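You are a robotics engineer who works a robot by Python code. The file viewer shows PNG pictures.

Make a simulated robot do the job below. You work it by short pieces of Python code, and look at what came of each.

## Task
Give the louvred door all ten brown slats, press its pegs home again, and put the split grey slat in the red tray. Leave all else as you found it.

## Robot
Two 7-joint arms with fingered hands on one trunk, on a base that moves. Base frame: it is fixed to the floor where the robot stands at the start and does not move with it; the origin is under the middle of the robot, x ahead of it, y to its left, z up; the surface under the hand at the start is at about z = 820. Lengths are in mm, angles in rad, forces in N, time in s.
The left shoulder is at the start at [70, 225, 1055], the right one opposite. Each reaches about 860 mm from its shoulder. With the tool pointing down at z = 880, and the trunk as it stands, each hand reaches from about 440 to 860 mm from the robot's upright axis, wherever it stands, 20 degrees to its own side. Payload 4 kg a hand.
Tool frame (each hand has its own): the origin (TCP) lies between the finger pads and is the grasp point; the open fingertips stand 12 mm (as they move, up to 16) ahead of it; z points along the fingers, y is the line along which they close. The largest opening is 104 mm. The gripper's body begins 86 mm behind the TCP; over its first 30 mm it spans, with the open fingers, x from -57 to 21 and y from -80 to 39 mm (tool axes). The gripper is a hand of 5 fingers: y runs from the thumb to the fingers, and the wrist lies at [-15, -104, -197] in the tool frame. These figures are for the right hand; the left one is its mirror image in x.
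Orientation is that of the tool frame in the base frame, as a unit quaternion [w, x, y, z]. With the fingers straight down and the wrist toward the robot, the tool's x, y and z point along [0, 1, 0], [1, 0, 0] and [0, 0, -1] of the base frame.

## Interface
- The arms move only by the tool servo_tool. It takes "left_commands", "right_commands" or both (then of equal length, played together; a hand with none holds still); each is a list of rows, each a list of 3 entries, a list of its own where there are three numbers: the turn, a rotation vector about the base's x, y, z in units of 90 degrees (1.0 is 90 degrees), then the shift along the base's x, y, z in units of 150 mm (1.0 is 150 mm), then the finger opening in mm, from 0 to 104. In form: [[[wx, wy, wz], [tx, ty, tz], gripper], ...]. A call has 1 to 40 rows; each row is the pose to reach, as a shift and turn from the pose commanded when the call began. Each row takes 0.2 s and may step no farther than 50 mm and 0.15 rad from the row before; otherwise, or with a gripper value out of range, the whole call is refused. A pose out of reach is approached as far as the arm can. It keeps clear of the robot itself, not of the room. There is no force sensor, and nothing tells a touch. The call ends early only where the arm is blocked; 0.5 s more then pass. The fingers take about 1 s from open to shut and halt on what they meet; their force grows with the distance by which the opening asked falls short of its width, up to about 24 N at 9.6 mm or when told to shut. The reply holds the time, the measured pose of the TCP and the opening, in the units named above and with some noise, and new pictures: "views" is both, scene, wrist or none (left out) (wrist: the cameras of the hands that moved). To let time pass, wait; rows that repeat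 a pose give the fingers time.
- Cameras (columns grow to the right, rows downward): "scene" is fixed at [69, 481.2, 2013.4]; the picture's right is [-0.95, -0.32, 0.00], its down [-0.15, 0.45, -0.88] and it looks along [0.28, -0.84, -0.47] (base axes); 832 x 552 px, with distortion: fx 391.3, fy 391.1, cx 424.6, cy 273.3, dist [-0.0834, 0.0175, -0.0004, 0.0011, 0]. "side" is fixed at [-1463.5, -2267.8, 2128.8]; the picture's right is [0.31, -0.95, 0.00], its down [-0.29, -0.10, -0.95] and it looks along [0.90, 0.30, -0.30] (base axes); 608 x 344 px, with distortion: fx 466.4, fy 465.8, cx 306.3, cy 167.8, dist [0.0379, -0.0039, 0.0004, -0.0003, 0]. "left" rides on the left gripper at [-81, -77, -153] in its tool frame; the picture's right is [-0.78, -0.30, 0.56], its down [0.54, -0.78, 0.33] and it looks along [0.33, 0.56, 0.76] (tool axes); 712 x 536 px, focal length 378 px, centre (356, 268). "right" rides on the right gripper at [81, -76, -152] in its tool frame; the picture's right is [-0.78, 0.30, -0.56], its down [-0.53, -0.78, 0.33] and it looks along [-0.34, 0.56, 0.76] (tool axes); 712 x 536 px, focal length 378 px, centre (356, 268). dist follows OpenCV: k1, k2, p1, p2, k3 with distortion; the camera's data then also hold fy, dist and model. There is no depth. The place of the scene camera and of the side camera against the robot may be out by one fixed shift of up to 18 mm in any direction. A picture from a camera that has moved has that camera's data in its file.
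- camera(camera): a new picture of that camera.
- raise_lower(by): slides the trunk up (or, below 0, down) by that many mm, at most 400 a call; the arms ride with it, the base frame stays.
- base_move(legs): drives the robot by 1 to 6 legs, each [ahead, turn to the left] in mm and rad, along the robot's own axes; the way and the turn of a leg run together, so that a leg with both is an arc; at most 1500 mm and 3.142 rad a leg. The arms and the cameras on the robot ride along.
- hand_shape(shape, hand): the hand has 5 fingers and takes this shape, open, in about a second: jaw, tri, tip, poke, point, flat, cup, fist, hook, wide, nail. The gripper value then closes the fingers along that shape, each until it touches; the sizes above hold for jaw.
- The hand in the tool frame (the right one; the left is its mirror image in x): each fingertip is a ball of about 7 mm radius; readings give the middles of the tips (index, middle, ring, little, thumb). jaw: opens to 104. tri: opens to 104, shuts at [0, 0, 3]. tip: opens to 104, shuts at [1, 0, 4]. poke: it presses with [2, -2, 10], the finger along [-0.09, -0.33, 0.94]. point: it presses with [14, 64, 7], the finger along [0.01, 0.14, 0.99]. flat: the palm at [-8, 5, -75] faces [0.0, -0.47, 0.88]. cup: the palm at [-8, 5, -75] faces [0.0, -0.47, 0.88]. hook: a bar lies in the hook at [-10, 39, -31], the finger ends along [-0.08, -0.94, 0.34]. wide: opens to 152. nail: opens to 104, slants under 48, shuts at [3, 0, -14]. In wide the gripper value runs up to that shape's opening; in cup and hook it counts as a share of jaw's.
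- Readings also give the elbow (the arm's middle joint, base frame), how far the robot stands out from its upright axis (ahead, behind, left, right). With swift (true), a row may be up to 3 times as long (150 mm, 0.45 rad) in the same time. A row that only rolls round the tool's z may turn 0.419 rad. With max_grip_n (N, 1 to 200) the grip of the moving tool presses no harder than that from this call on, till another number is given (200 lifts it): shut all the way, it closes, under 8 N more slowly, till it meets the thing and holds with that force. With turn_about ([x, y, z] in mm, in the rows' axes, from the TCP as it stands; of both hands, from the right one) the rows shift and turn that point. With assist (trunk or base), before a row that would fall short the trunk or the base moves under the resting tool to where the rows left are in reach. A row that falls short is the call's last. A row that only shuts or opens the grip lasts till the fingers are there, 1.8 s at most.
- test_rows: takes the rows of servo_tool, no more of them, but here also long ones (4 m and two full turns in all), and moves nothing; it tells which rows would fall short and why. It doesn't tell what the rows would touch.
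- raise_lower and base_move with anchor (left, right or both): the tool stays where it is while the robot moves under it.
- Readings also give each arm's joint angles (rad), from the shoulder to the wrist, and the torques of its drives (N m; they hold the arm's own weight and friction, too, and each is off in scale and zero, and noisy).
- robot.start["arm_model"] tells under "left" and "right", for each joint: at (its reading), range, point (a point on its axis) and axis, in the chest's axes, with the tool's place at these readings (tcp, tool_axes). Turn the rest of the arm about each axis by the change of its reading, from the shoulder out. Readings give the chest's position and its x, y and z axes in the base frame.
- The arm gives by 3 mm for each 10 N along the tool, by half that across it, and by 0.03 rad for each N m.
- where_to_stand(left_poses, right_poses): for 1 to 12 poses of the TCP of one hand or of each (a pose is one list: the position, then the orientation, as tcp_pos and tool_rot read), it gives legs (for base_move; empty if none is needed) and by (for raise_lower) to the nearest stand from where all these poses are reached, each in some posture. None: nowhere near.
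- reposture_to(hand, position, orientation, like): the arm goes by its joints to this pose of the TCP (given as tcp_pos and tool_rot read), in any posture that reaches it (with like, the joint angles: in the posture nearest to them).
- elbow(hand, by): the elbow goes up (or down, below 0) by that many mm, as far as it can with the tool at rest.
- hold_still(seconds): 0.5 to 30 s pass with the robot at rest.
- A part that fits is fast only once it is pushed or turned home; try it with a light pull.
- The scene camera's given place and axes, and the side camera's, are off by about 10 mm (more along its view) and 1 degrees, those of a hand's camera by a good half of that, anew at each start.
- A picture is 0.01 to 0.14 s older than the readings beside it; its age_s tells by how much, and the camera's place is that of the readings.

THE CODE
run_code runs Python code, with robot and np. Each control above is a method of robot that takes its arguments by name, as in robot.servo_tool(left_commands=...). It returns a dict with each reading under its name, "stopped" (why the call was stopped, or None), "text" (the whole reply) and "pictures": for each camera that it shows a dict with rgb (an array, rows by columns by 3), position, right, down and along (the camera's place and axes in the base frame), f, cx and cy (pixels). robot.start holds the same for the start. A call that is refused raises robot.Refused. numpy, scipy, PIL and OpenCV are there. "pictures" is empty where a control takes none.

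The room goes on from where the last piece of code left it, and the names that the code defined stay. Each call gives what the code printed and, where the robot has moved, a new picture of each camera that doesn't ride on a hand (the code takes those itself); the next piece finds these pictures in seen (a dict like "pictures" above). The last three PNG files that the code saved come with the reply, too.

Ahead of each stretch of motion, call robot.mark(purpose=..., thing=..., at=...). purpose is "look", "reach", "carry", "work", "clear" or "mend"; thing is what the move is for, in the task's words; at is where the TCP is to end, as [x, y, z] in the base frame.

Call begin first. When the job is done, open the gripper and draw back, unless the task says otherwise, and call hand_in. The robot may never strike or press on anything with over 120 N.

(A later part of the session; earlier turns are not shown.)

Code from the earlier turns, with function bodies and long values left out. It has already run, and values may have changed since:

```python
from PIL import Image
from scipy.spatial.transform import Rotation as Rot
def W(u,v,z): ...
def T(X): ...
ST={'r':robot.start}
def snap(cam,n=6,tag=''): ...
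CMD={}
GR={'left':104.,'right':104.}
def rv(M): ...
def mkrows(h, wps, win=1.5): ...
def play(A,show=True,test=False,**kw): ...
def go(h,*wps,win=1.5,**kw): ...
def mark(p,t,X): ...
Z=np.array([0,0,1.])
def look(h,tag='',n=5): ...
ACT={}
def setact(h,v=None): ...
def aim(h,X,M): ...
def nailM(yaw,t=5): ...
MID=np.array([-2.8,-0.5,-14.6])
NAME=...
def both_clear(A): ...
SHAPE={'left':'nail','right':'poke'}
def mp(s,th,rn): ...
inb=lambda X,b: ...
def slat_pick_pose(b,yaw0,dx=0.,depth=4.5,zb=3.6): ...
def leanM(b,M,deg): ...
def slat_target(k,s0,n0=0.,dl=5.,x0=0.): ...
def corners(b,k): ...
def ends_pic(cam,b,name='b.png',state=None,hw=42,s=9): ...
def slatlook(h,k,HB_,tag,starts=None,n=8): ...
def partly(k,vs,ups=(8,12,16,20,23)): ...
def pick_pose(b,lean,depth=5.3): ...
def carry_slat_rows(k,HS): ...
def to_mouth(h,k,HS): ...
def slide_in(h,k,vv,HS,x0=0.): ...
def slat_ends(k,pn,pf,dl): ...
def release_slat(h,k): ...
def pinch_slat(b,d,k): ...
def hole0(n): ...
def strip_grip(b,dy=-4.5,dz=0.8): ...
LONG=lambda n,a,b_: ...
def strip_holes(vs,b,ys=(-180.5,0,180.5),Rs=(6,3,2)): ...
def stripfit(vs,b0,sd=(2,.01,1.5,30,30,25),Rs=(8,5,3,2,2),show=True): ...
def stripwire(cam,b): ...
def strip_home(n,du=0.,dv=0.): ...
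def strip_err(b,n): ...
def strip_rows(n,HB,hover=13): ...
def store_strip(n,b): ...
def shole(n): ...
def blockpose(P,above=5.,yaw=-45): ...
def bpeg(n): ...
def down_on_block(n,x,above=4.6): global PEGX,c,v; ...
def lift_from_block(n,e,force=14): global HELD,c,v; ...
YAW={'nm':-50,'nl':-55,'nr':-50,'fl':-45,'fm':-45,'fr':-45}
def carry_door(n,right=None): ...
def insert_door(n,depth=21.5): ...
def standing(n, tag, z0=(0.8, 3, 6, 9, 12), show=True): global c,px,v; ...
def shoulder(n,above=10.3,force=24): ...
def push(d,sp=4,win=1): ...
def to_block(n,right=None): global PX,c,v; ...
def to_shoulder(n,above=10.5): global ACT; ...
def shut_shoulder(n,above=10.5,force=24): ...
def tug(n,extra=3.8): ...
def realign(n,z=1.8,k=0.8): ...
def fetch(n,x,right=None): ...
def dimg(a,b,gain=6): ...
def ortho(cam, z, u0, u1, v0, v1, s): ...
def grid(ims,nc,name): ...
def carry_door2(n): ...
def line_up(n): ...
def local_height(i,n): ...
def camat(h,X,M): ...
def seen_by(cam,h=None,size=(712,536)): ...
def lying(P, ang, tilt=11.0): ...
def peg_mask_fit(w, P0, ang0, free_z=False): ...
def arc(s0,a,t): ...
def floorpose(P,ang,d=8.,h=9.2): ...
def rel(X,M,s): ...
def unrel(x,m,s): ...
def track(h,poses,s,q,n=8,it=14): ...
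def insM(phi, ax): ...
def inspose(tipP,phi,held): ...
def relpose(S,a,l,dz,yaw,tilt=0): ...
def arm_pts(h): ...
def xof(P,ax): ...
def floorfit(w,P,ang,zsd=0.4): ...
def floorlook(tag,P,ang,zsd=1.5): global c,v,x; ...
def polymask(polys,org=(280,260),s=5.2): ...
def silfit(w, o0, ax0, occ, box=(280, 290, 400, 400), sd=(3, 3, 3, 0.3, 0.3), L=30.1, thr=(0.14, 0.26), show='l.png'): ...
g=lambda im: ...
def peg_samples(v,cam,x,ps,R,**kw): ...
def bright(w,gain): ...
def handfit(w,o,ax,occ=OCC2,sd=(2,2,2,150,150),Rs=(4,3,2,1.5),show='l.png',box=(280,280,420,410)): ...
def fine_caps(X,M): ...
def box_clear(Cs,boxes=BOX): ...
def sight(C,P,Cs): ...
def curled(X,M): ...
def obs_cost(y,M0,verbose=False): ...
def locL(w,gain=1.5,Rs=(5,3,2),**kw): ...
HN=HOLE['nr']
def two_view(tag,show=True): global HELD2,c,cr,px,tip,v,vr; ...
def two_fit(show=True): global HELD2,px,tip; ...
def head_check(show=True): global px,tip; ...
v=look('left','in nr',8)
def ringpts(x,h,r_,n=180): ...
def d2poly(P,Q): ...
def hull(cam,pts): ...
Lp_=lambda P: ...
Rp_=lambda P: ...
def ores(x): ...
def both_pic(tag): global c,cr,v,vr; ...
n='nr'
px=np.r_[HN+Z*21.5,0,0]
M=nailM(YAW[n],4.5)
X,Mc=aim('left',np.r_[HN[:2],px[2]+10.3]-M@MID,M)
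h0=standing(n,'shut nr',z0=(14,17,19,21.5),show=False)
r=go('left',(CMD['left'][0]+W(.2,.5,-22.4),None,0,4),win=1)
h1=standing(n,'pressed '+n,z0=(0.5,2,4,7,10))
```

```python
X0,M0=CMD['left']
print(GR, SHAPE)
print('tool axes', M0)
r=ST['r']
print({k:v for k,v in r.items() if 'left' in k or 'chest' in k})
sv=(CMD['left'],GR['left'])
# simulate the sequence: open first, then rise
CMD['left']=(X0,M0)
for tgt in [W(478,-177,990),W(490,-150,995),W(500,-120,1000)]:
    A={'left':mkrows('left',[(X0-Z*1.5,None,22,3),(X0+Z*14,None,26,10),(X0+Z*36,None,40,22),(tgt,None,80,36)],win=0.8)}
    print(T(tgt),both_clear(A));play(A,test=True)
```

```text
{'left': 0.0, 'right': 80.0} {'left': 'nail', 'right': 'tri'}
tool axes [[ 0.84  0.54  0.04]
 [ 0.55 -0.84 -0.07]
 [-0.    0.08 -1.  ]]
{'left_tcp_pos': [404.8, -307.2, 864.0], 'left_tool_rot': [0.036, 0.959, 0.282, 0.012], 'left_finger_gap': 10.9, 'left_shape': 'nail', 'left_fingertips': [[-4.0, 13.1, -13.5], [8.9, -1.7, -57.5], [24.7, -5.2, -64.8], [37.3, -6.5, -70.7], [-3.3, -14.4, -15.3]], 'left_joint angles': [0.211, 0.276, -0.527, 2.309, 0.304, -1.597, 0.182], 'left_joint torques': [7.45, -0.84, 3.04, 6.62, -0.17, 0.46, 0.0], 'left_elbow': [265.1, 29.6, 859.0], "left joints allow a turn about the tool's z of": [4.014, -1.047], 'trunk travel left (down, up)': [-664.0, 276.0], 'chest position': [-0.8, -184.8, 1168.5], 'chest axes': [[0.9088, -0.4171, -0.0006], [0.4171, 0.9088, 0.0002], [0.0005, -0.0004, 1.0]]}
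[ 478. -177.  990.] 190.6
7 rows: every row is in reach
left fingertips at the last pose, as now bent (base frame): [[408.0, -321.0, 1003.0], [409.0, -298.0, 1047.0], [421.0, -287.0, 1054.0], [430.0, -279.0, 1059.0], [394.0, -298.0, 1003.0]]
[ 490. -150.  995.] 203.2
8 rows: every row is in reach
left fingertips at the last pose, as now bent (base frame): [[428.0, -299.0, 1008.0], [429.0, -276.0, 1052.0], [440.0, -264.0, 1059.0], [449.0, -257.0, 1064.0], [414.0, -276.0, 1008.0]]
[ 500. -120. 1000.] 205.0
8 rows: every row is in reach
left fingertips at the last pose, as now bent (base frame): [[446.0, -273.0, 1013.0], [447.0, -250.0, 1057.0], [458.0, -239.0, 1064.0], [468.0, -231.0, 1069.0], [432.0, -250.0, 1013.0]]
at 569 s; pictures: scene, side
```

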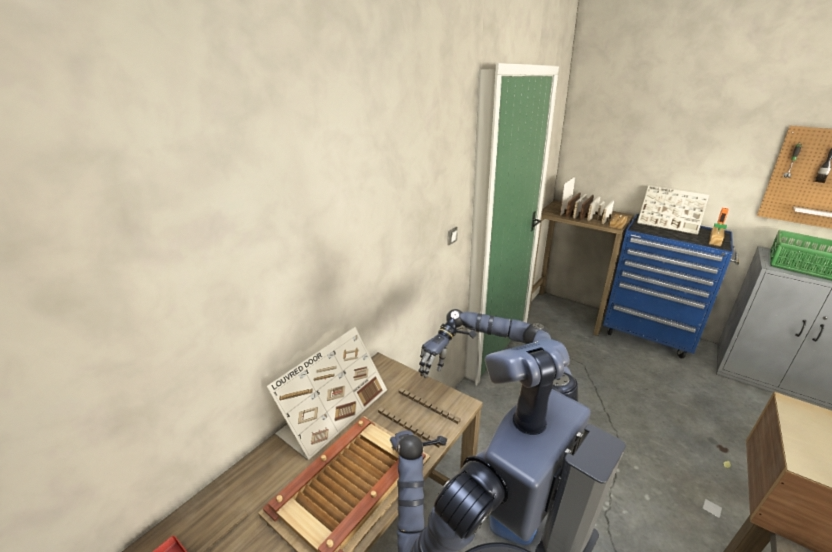

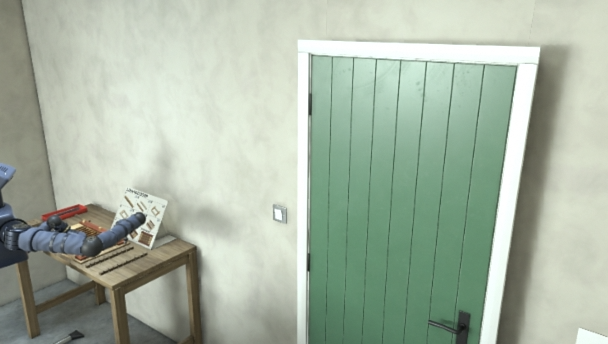

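```python
X0,M0=CMD['left']
tgt=W(484,-165,995)
mark('clear','peg of the louvred door',tgt)
r=go('left',(X0-Z*1.5,None,22,3),win=0.3)
if not r['stopped']:
    r=go('left',(X0+Z*14,None,24,10),(X0+Z*40,None,36,24),(tgt,None,84,36),win=0.8)
print(r['text'])
vl=look('left','final',6);vr=look('right','final',6);vs=snap('scene',6,'final')
from PIL import Image
Image.fromarray(vl['rgb']).resize((1424,1072),Image.LANCZOS).save('fin_l.png')
Image.fromarray(vr['rgb']).resize((1424,1072),Image.LANCZOS).save('fin_r.png')
Image.fromarray(vs['rgb'][300:552,120:520]).resize((1600,1008),Image.LANCZOS).save('fin_s.png')
print(vl['id'],vr['id'],vs['id'])
```

```text
t 570.7 left n=2 at [ 476.84 -176.5   864.4 ] err [-1.16  0.64  0.09] rot [ 1.99 -1.86 -5.33] gap 23.1 q [ 0.21  0.27 -0.53  2.31  0.3  -1.59  0.18]
t 572.5 left n=6 at [ 481.91 -167.1   994.2 ] err [-2.09 -2.1  -0.8 ] rot [ 3.1  -3.53 -5.26] gap 85.5 q [ 0.65  0.29 -0.51  2.39  0.61 -1.97  0.43]
time: 572.5
left_tcp_pos: [412.0, -300.7, 994.2]
left_tool_rot: [0.038, 0.959, 0.282, 0.013]
left_finger_gap: 85.5
left_shape: nail
left_fingertips: [[0.4, 49.6, 4.0], [8.7, -4.4, -48.1], [25.4, -6.9, -55.8], [36.5, -7.9, -62.6], [-1.3, -49.3, 3.0]]
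left_joint angles: [0.646, 0.288, -0.51, 2.391, 0.613, -1.965, 0.428]
left_joint torques: [9.01, -0.4, 3.54, 0.94, -0.59, 0.43, -0.05]
left_elbow: [376.7, -18.9, 924.1]
right_tcp_pos: [407.1, -584.9, 1000.1]
right_tool_rot: [0.019, 0.193, 0.962, 0.191]
right_finger_gap: 78.1
right_shape: tri
right_fingertips: [[9.0, 47.2, 4.1], [-8.4, 47.0, 3.9], [-24.3, -8.1, -55.2], [-37.2, -7.9, -61.9], [0.0, -46.9, 2.9]]
right_joint angles: [1.375, 0.939, -1.353, 1.403, 2.433, -1.262, -1.285]
right_joint torques: [14.29, 1.37, 7.63, 0.56, 1.13, 0.26, 0.16]
right_elbow: [53.4, -736.7, 1131.6]
left joints allow a turn about the tool's z of: [4.014, -1.745]
trunk travel left (down, up): [-664.0, 276.0]
robot x, y, heading: [-3.0, -184.5, -0.428]
stands out: [613.0, 270.0, 380.0, 549.0]
chest position: [-1.3, -184.5, 1169.0]
chest axes: [[0.909, -0.4168, -0.0001], [0.4168, 0.909, 0.0001], [0.0001, -0.0002, 1.0]]
286 287 288
at 573 s; pictures: scene, side, fin_l.png, fin_r.png, fin_s.png
```

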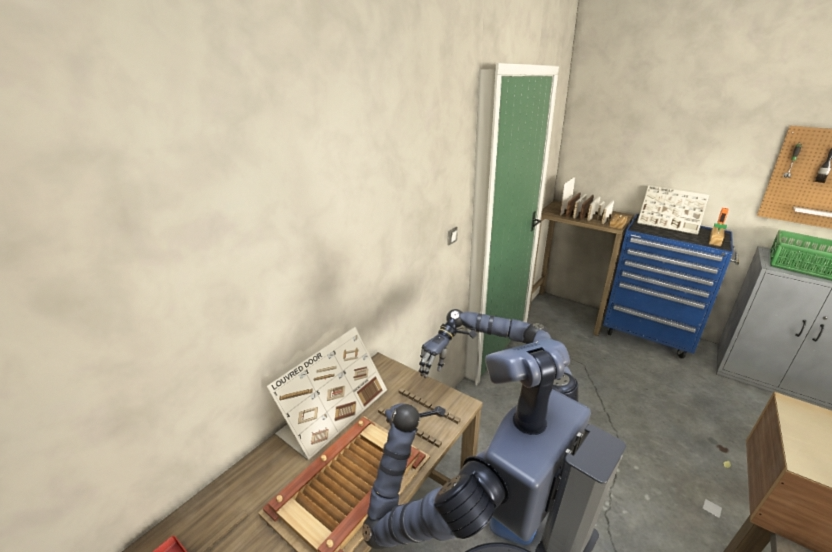

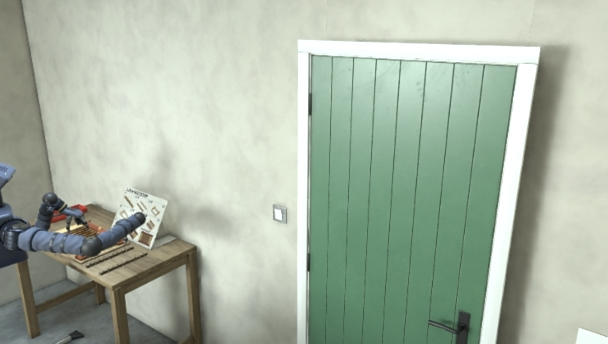

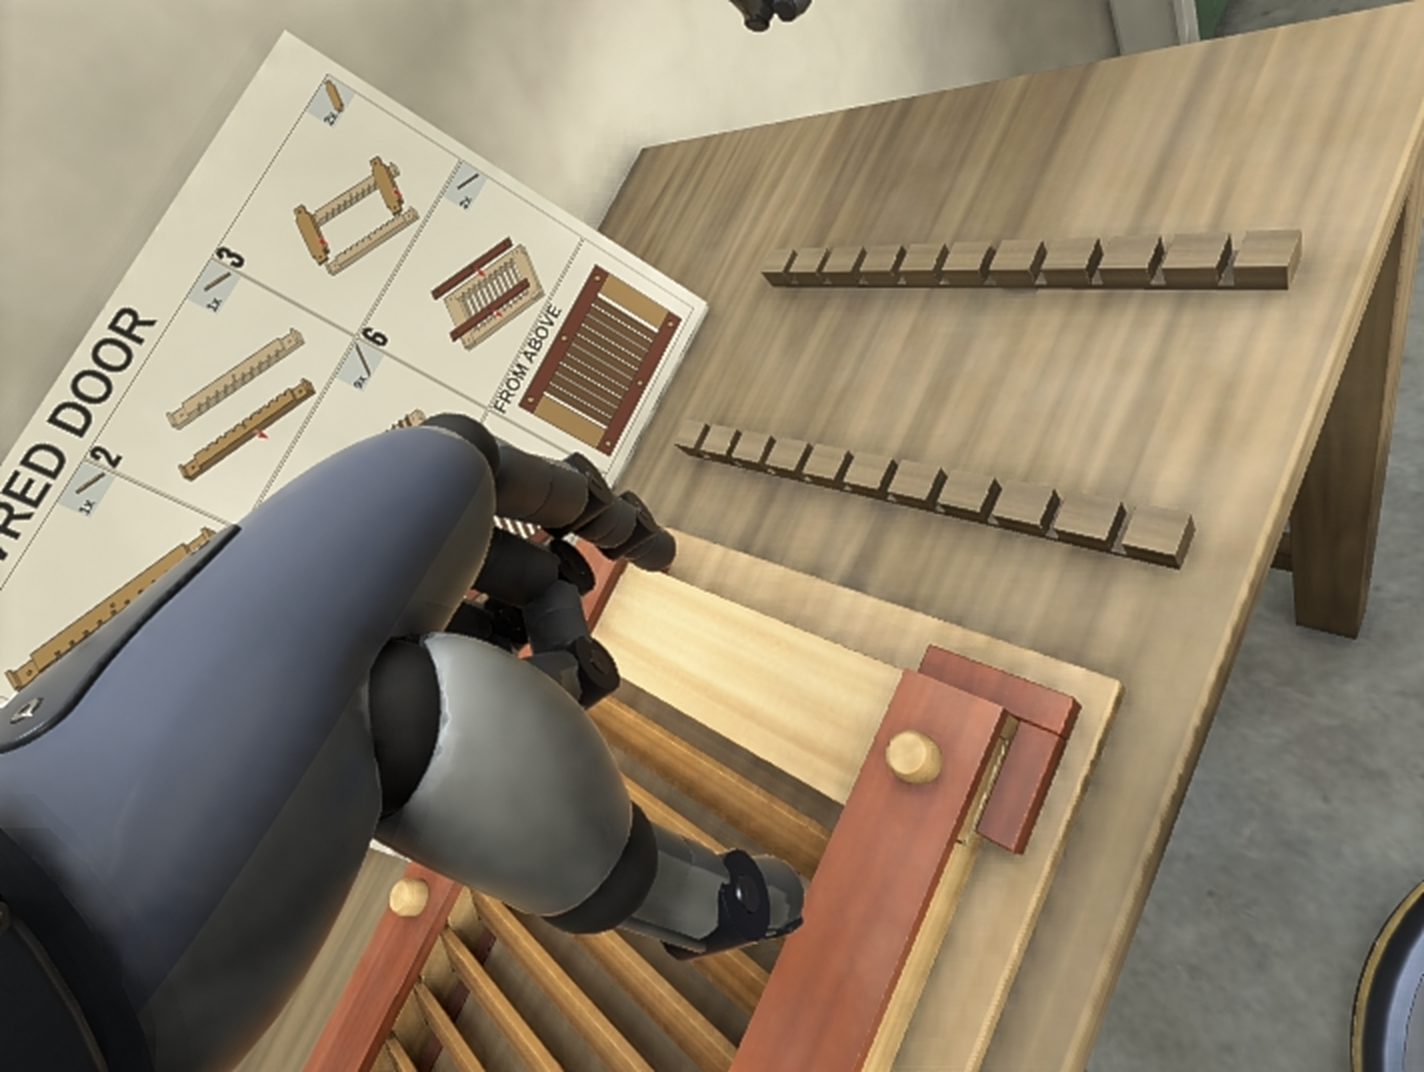

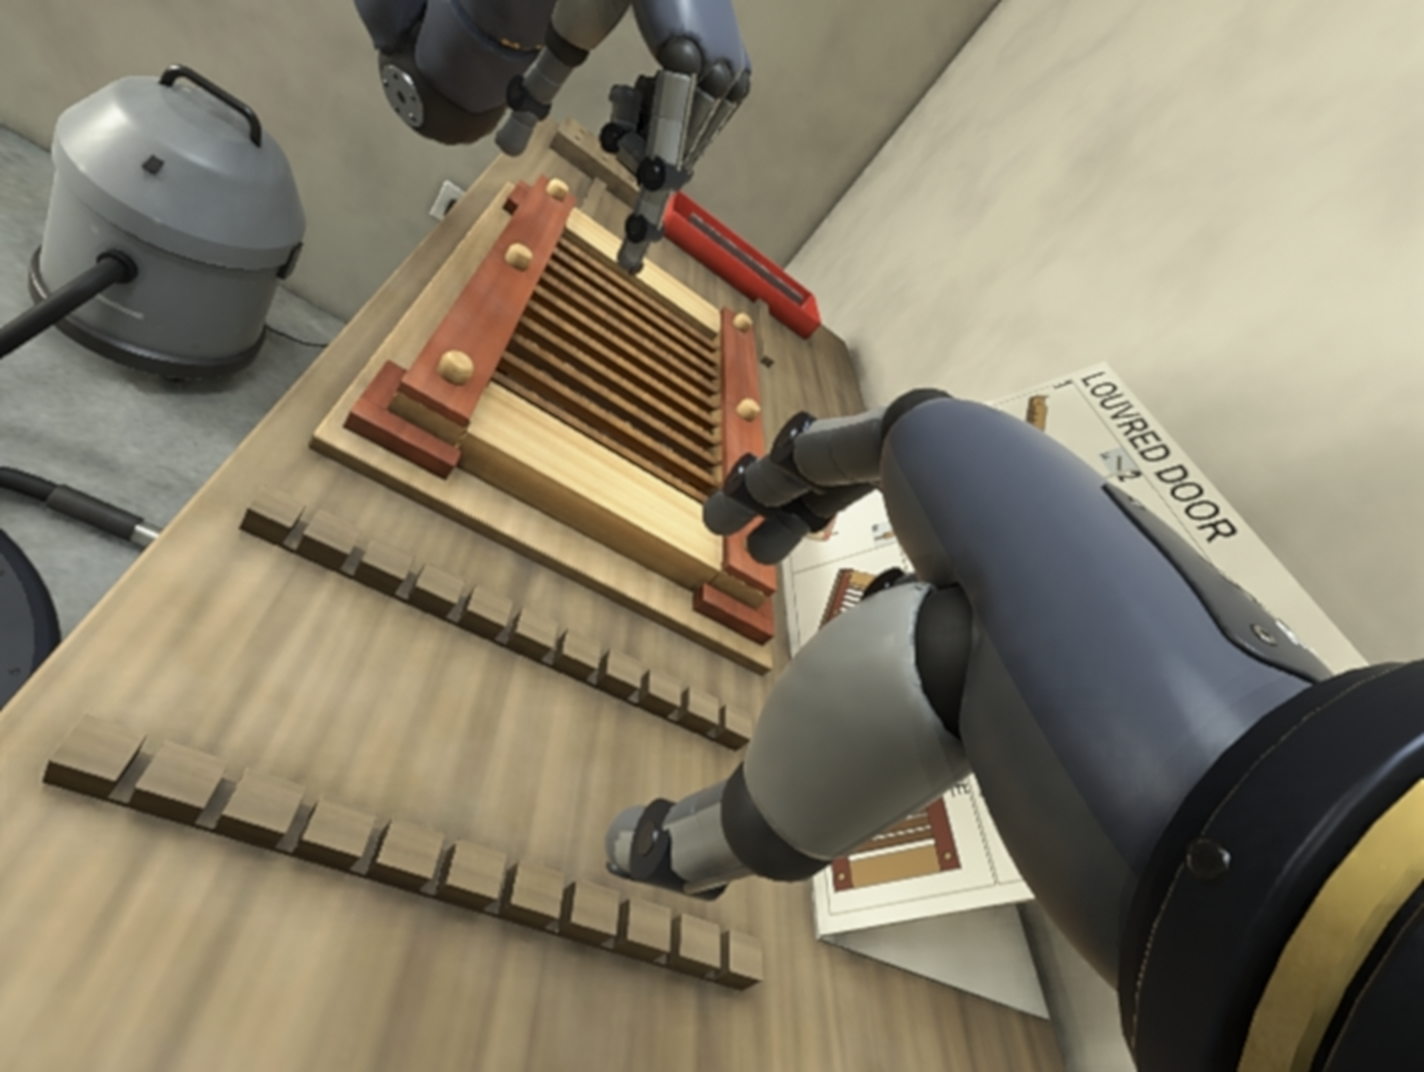

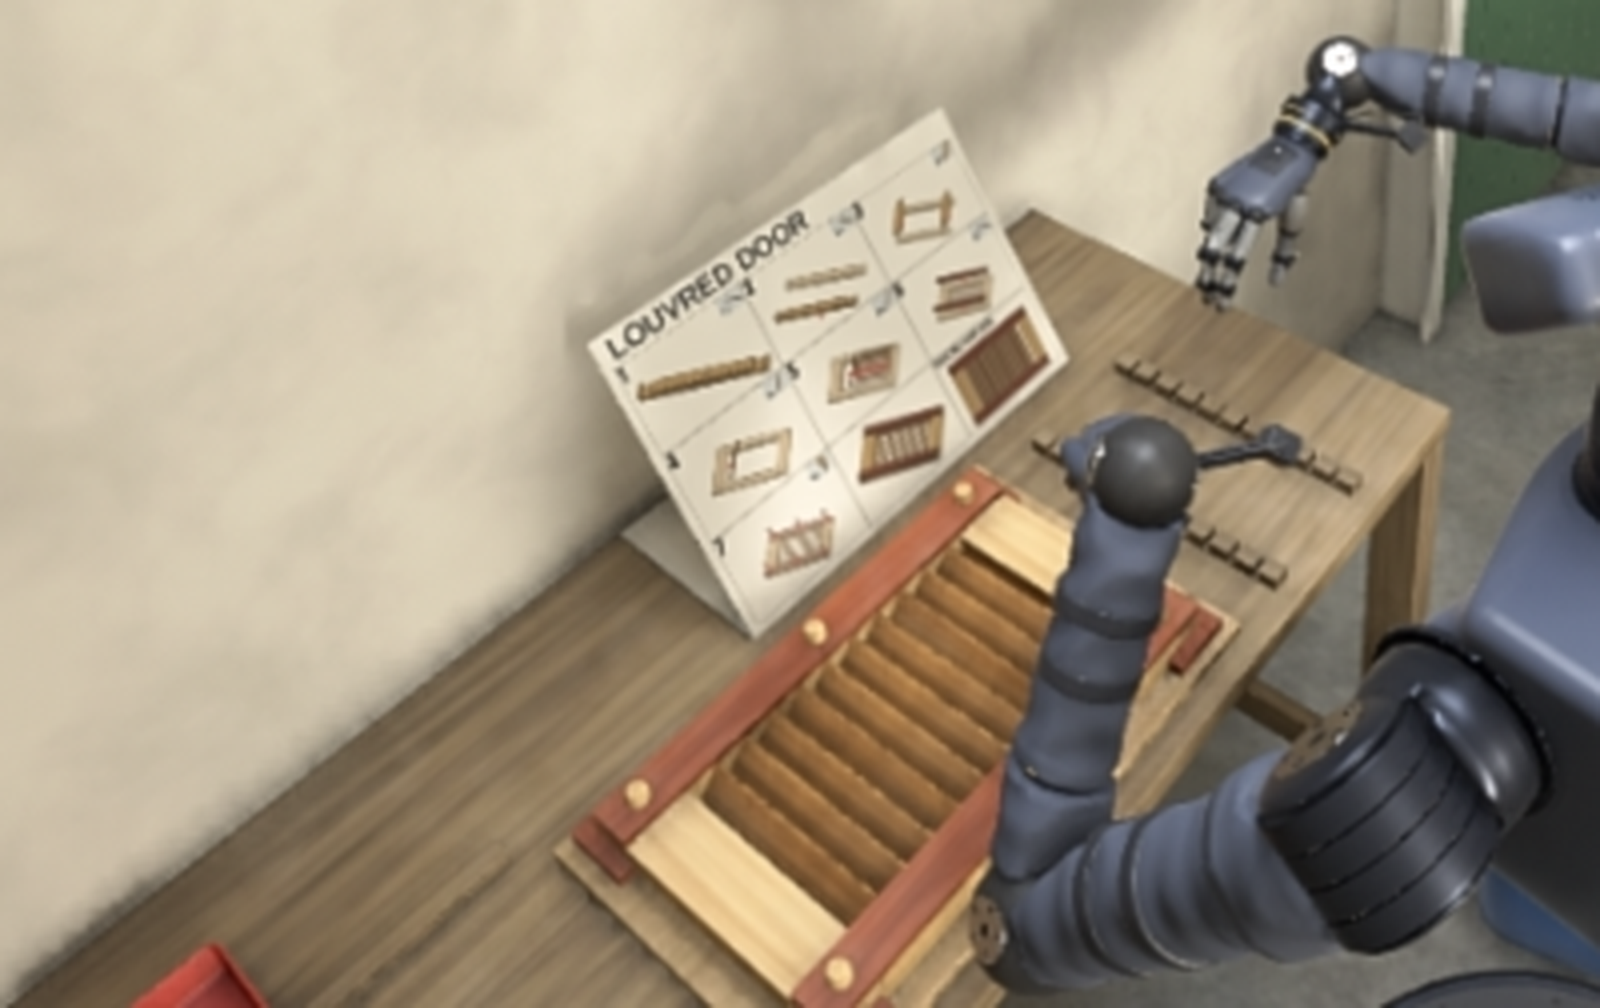

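```python
vr=look('right','final2',12)
Image.fromarray(vr['rgb'][70:340,150:430]).resize((1400,1350),Image.LANCZOS).save('fin_r2.png')
s0=robot.start['pictures']
print(list(s0.keys()))
vd=snap('side',6,'final')
a=np.vstack([s0['side']['rgb'],vd['rgb']])
Image.fromarray(a).resize((1216,1376),Image.LANCZOS).save('fin_side.png')
Image.fromarray(s0['scene']['rgb']).resize((1664,1104),Image.LANCZOS).save('start_scene.png')
```

```text
['scene', 'right', 'left', 'side']
at 573 s; pictures: fin_r2.png, fin_side.png, start_scene.png
```

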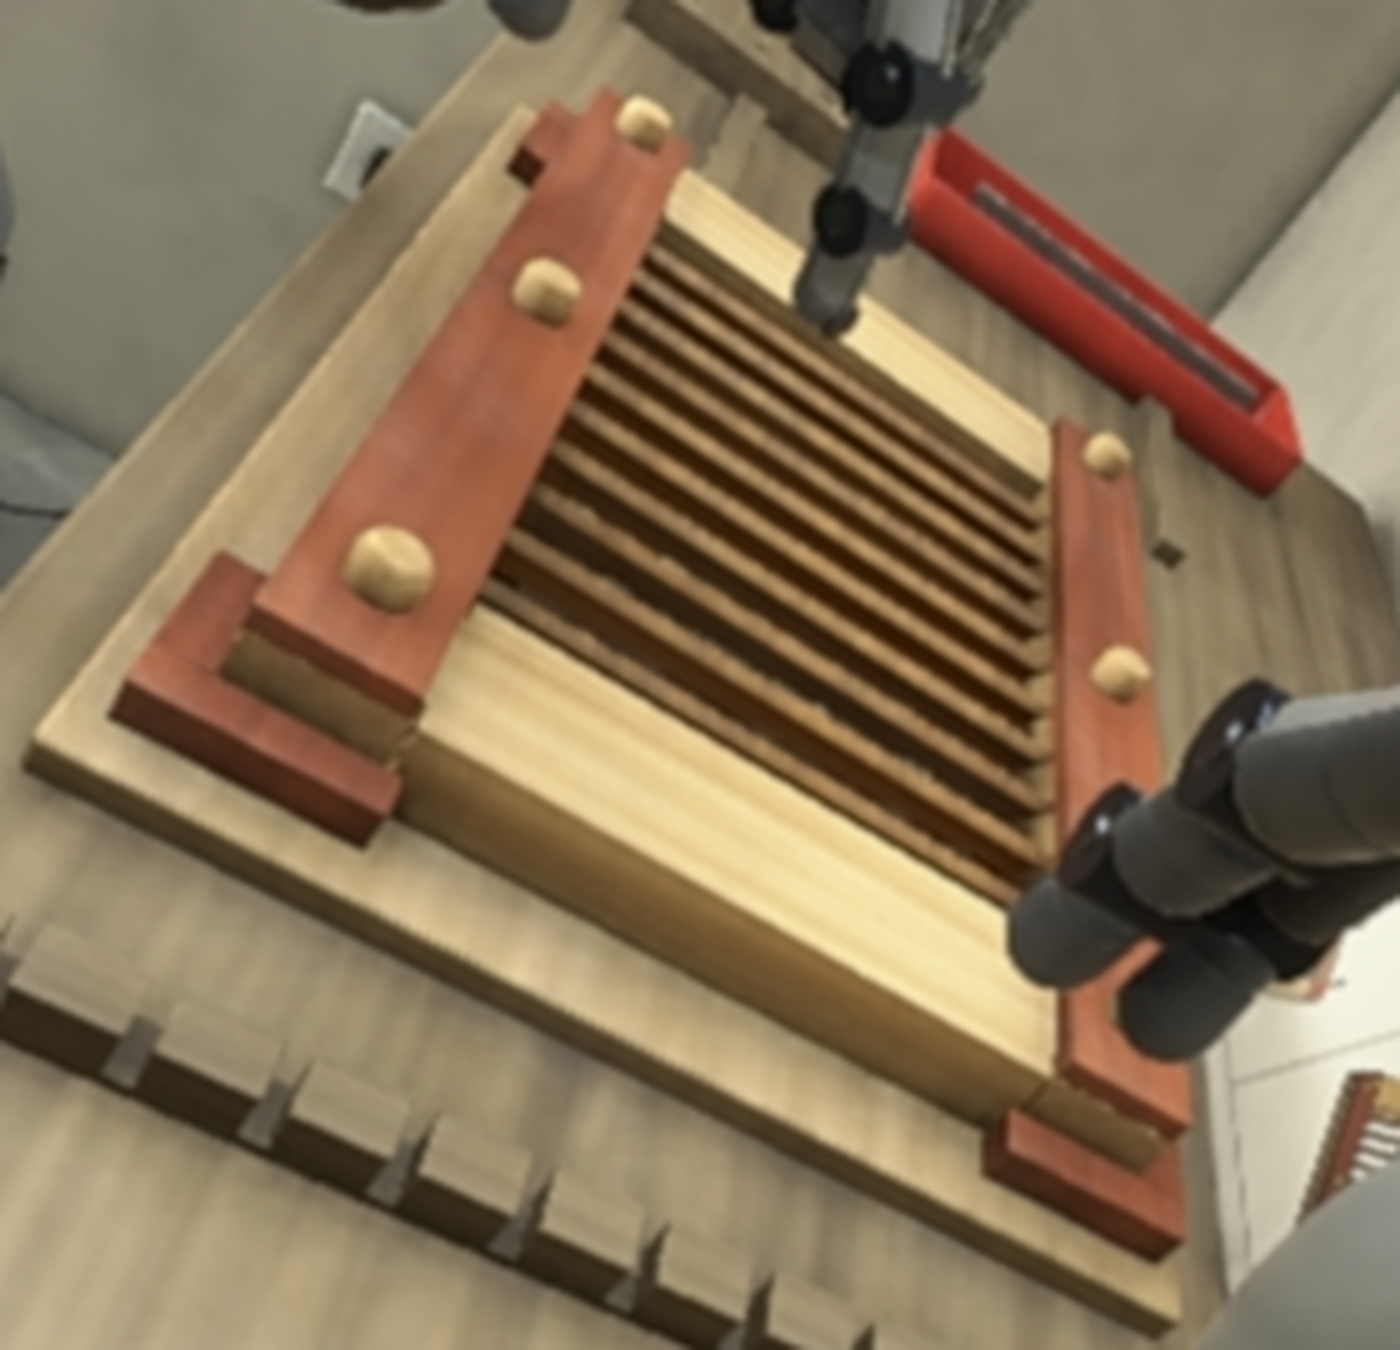

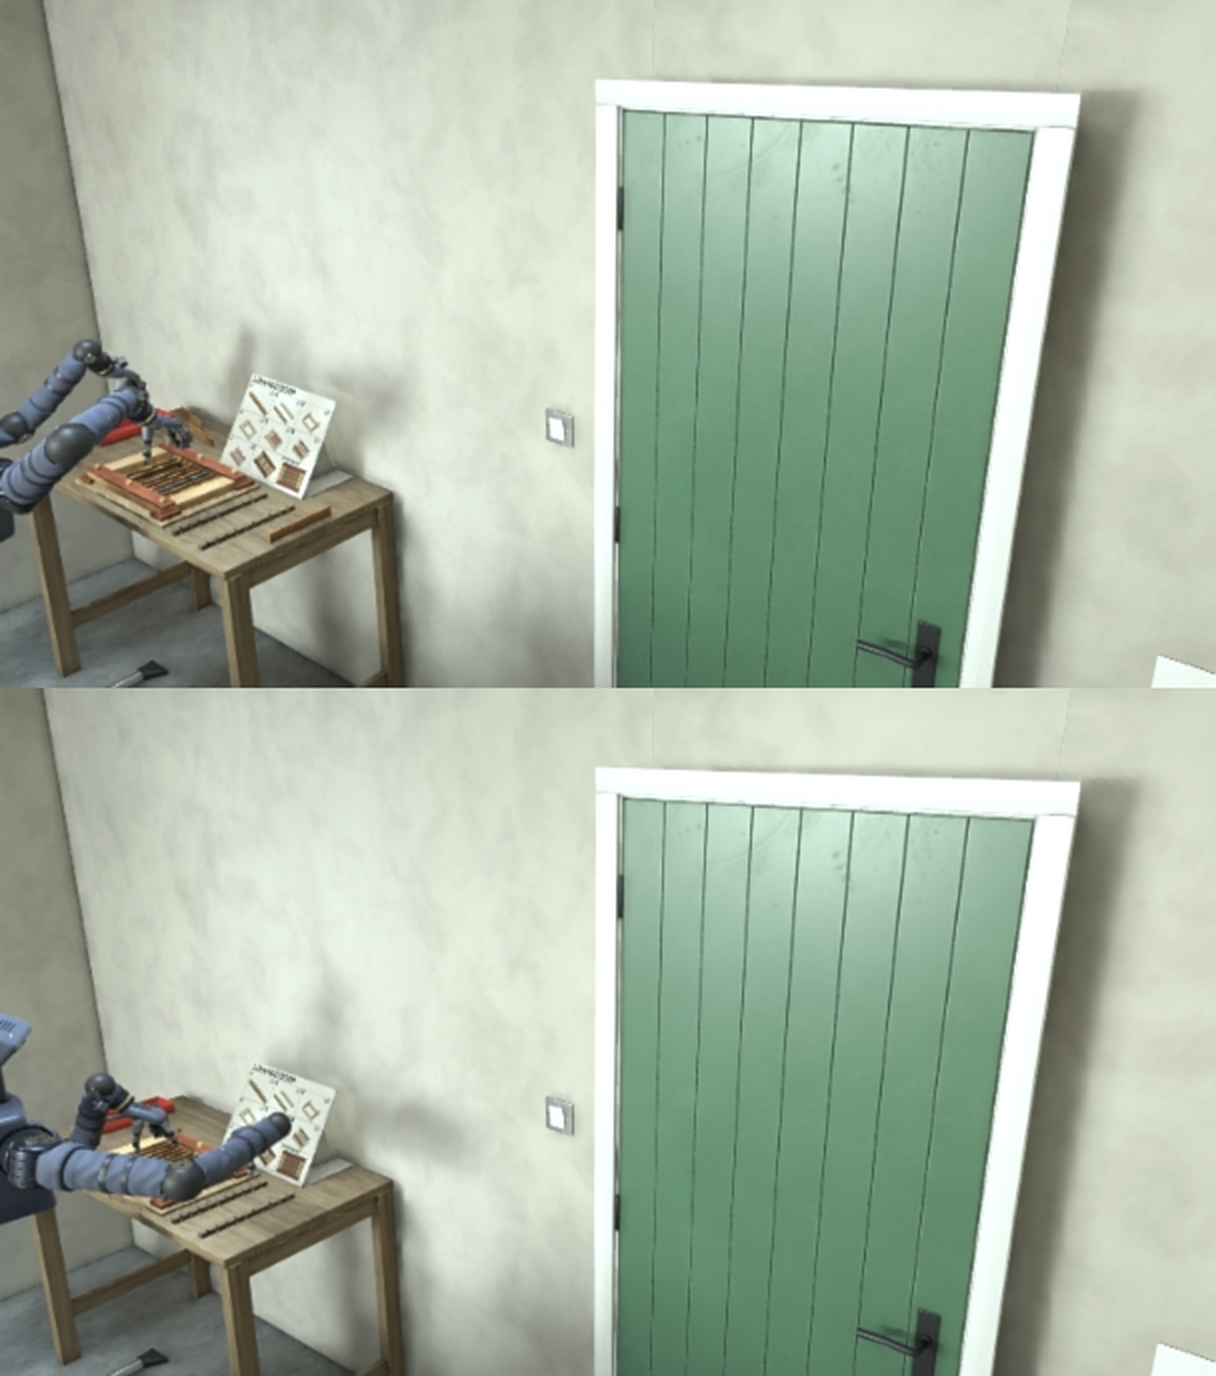

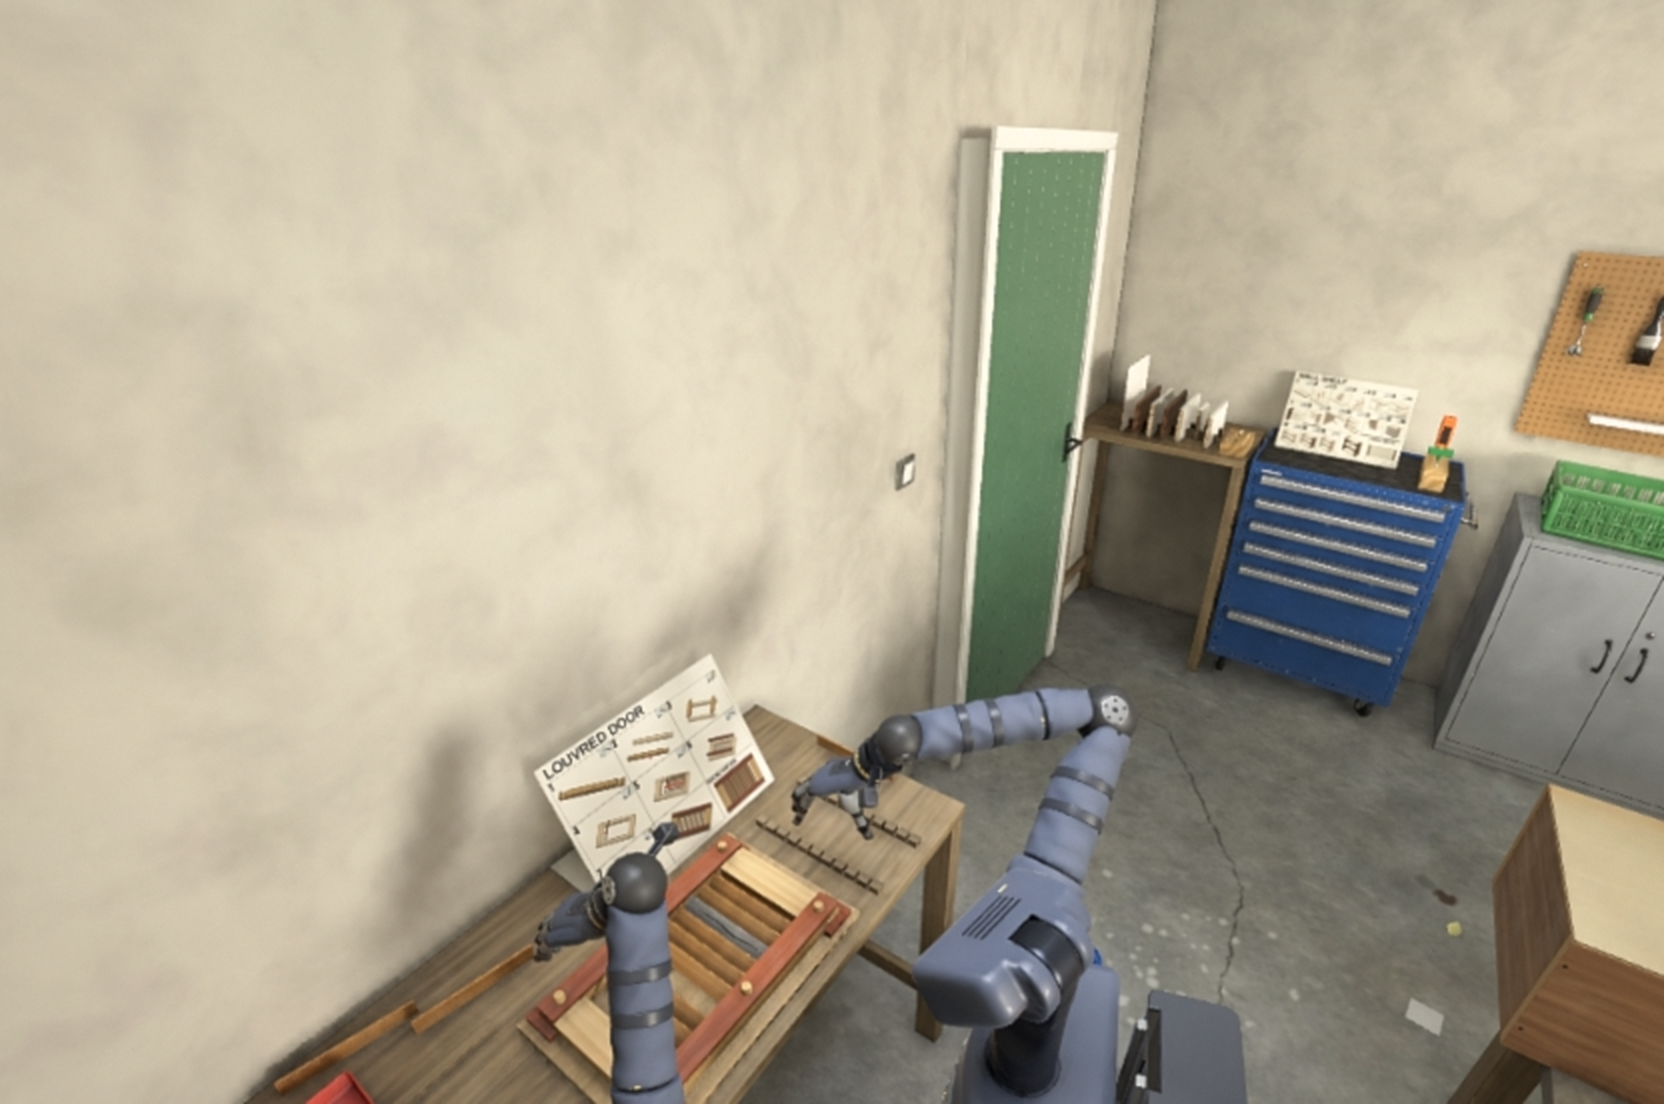

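Request:
hand_in()

```text
Handed in.
```

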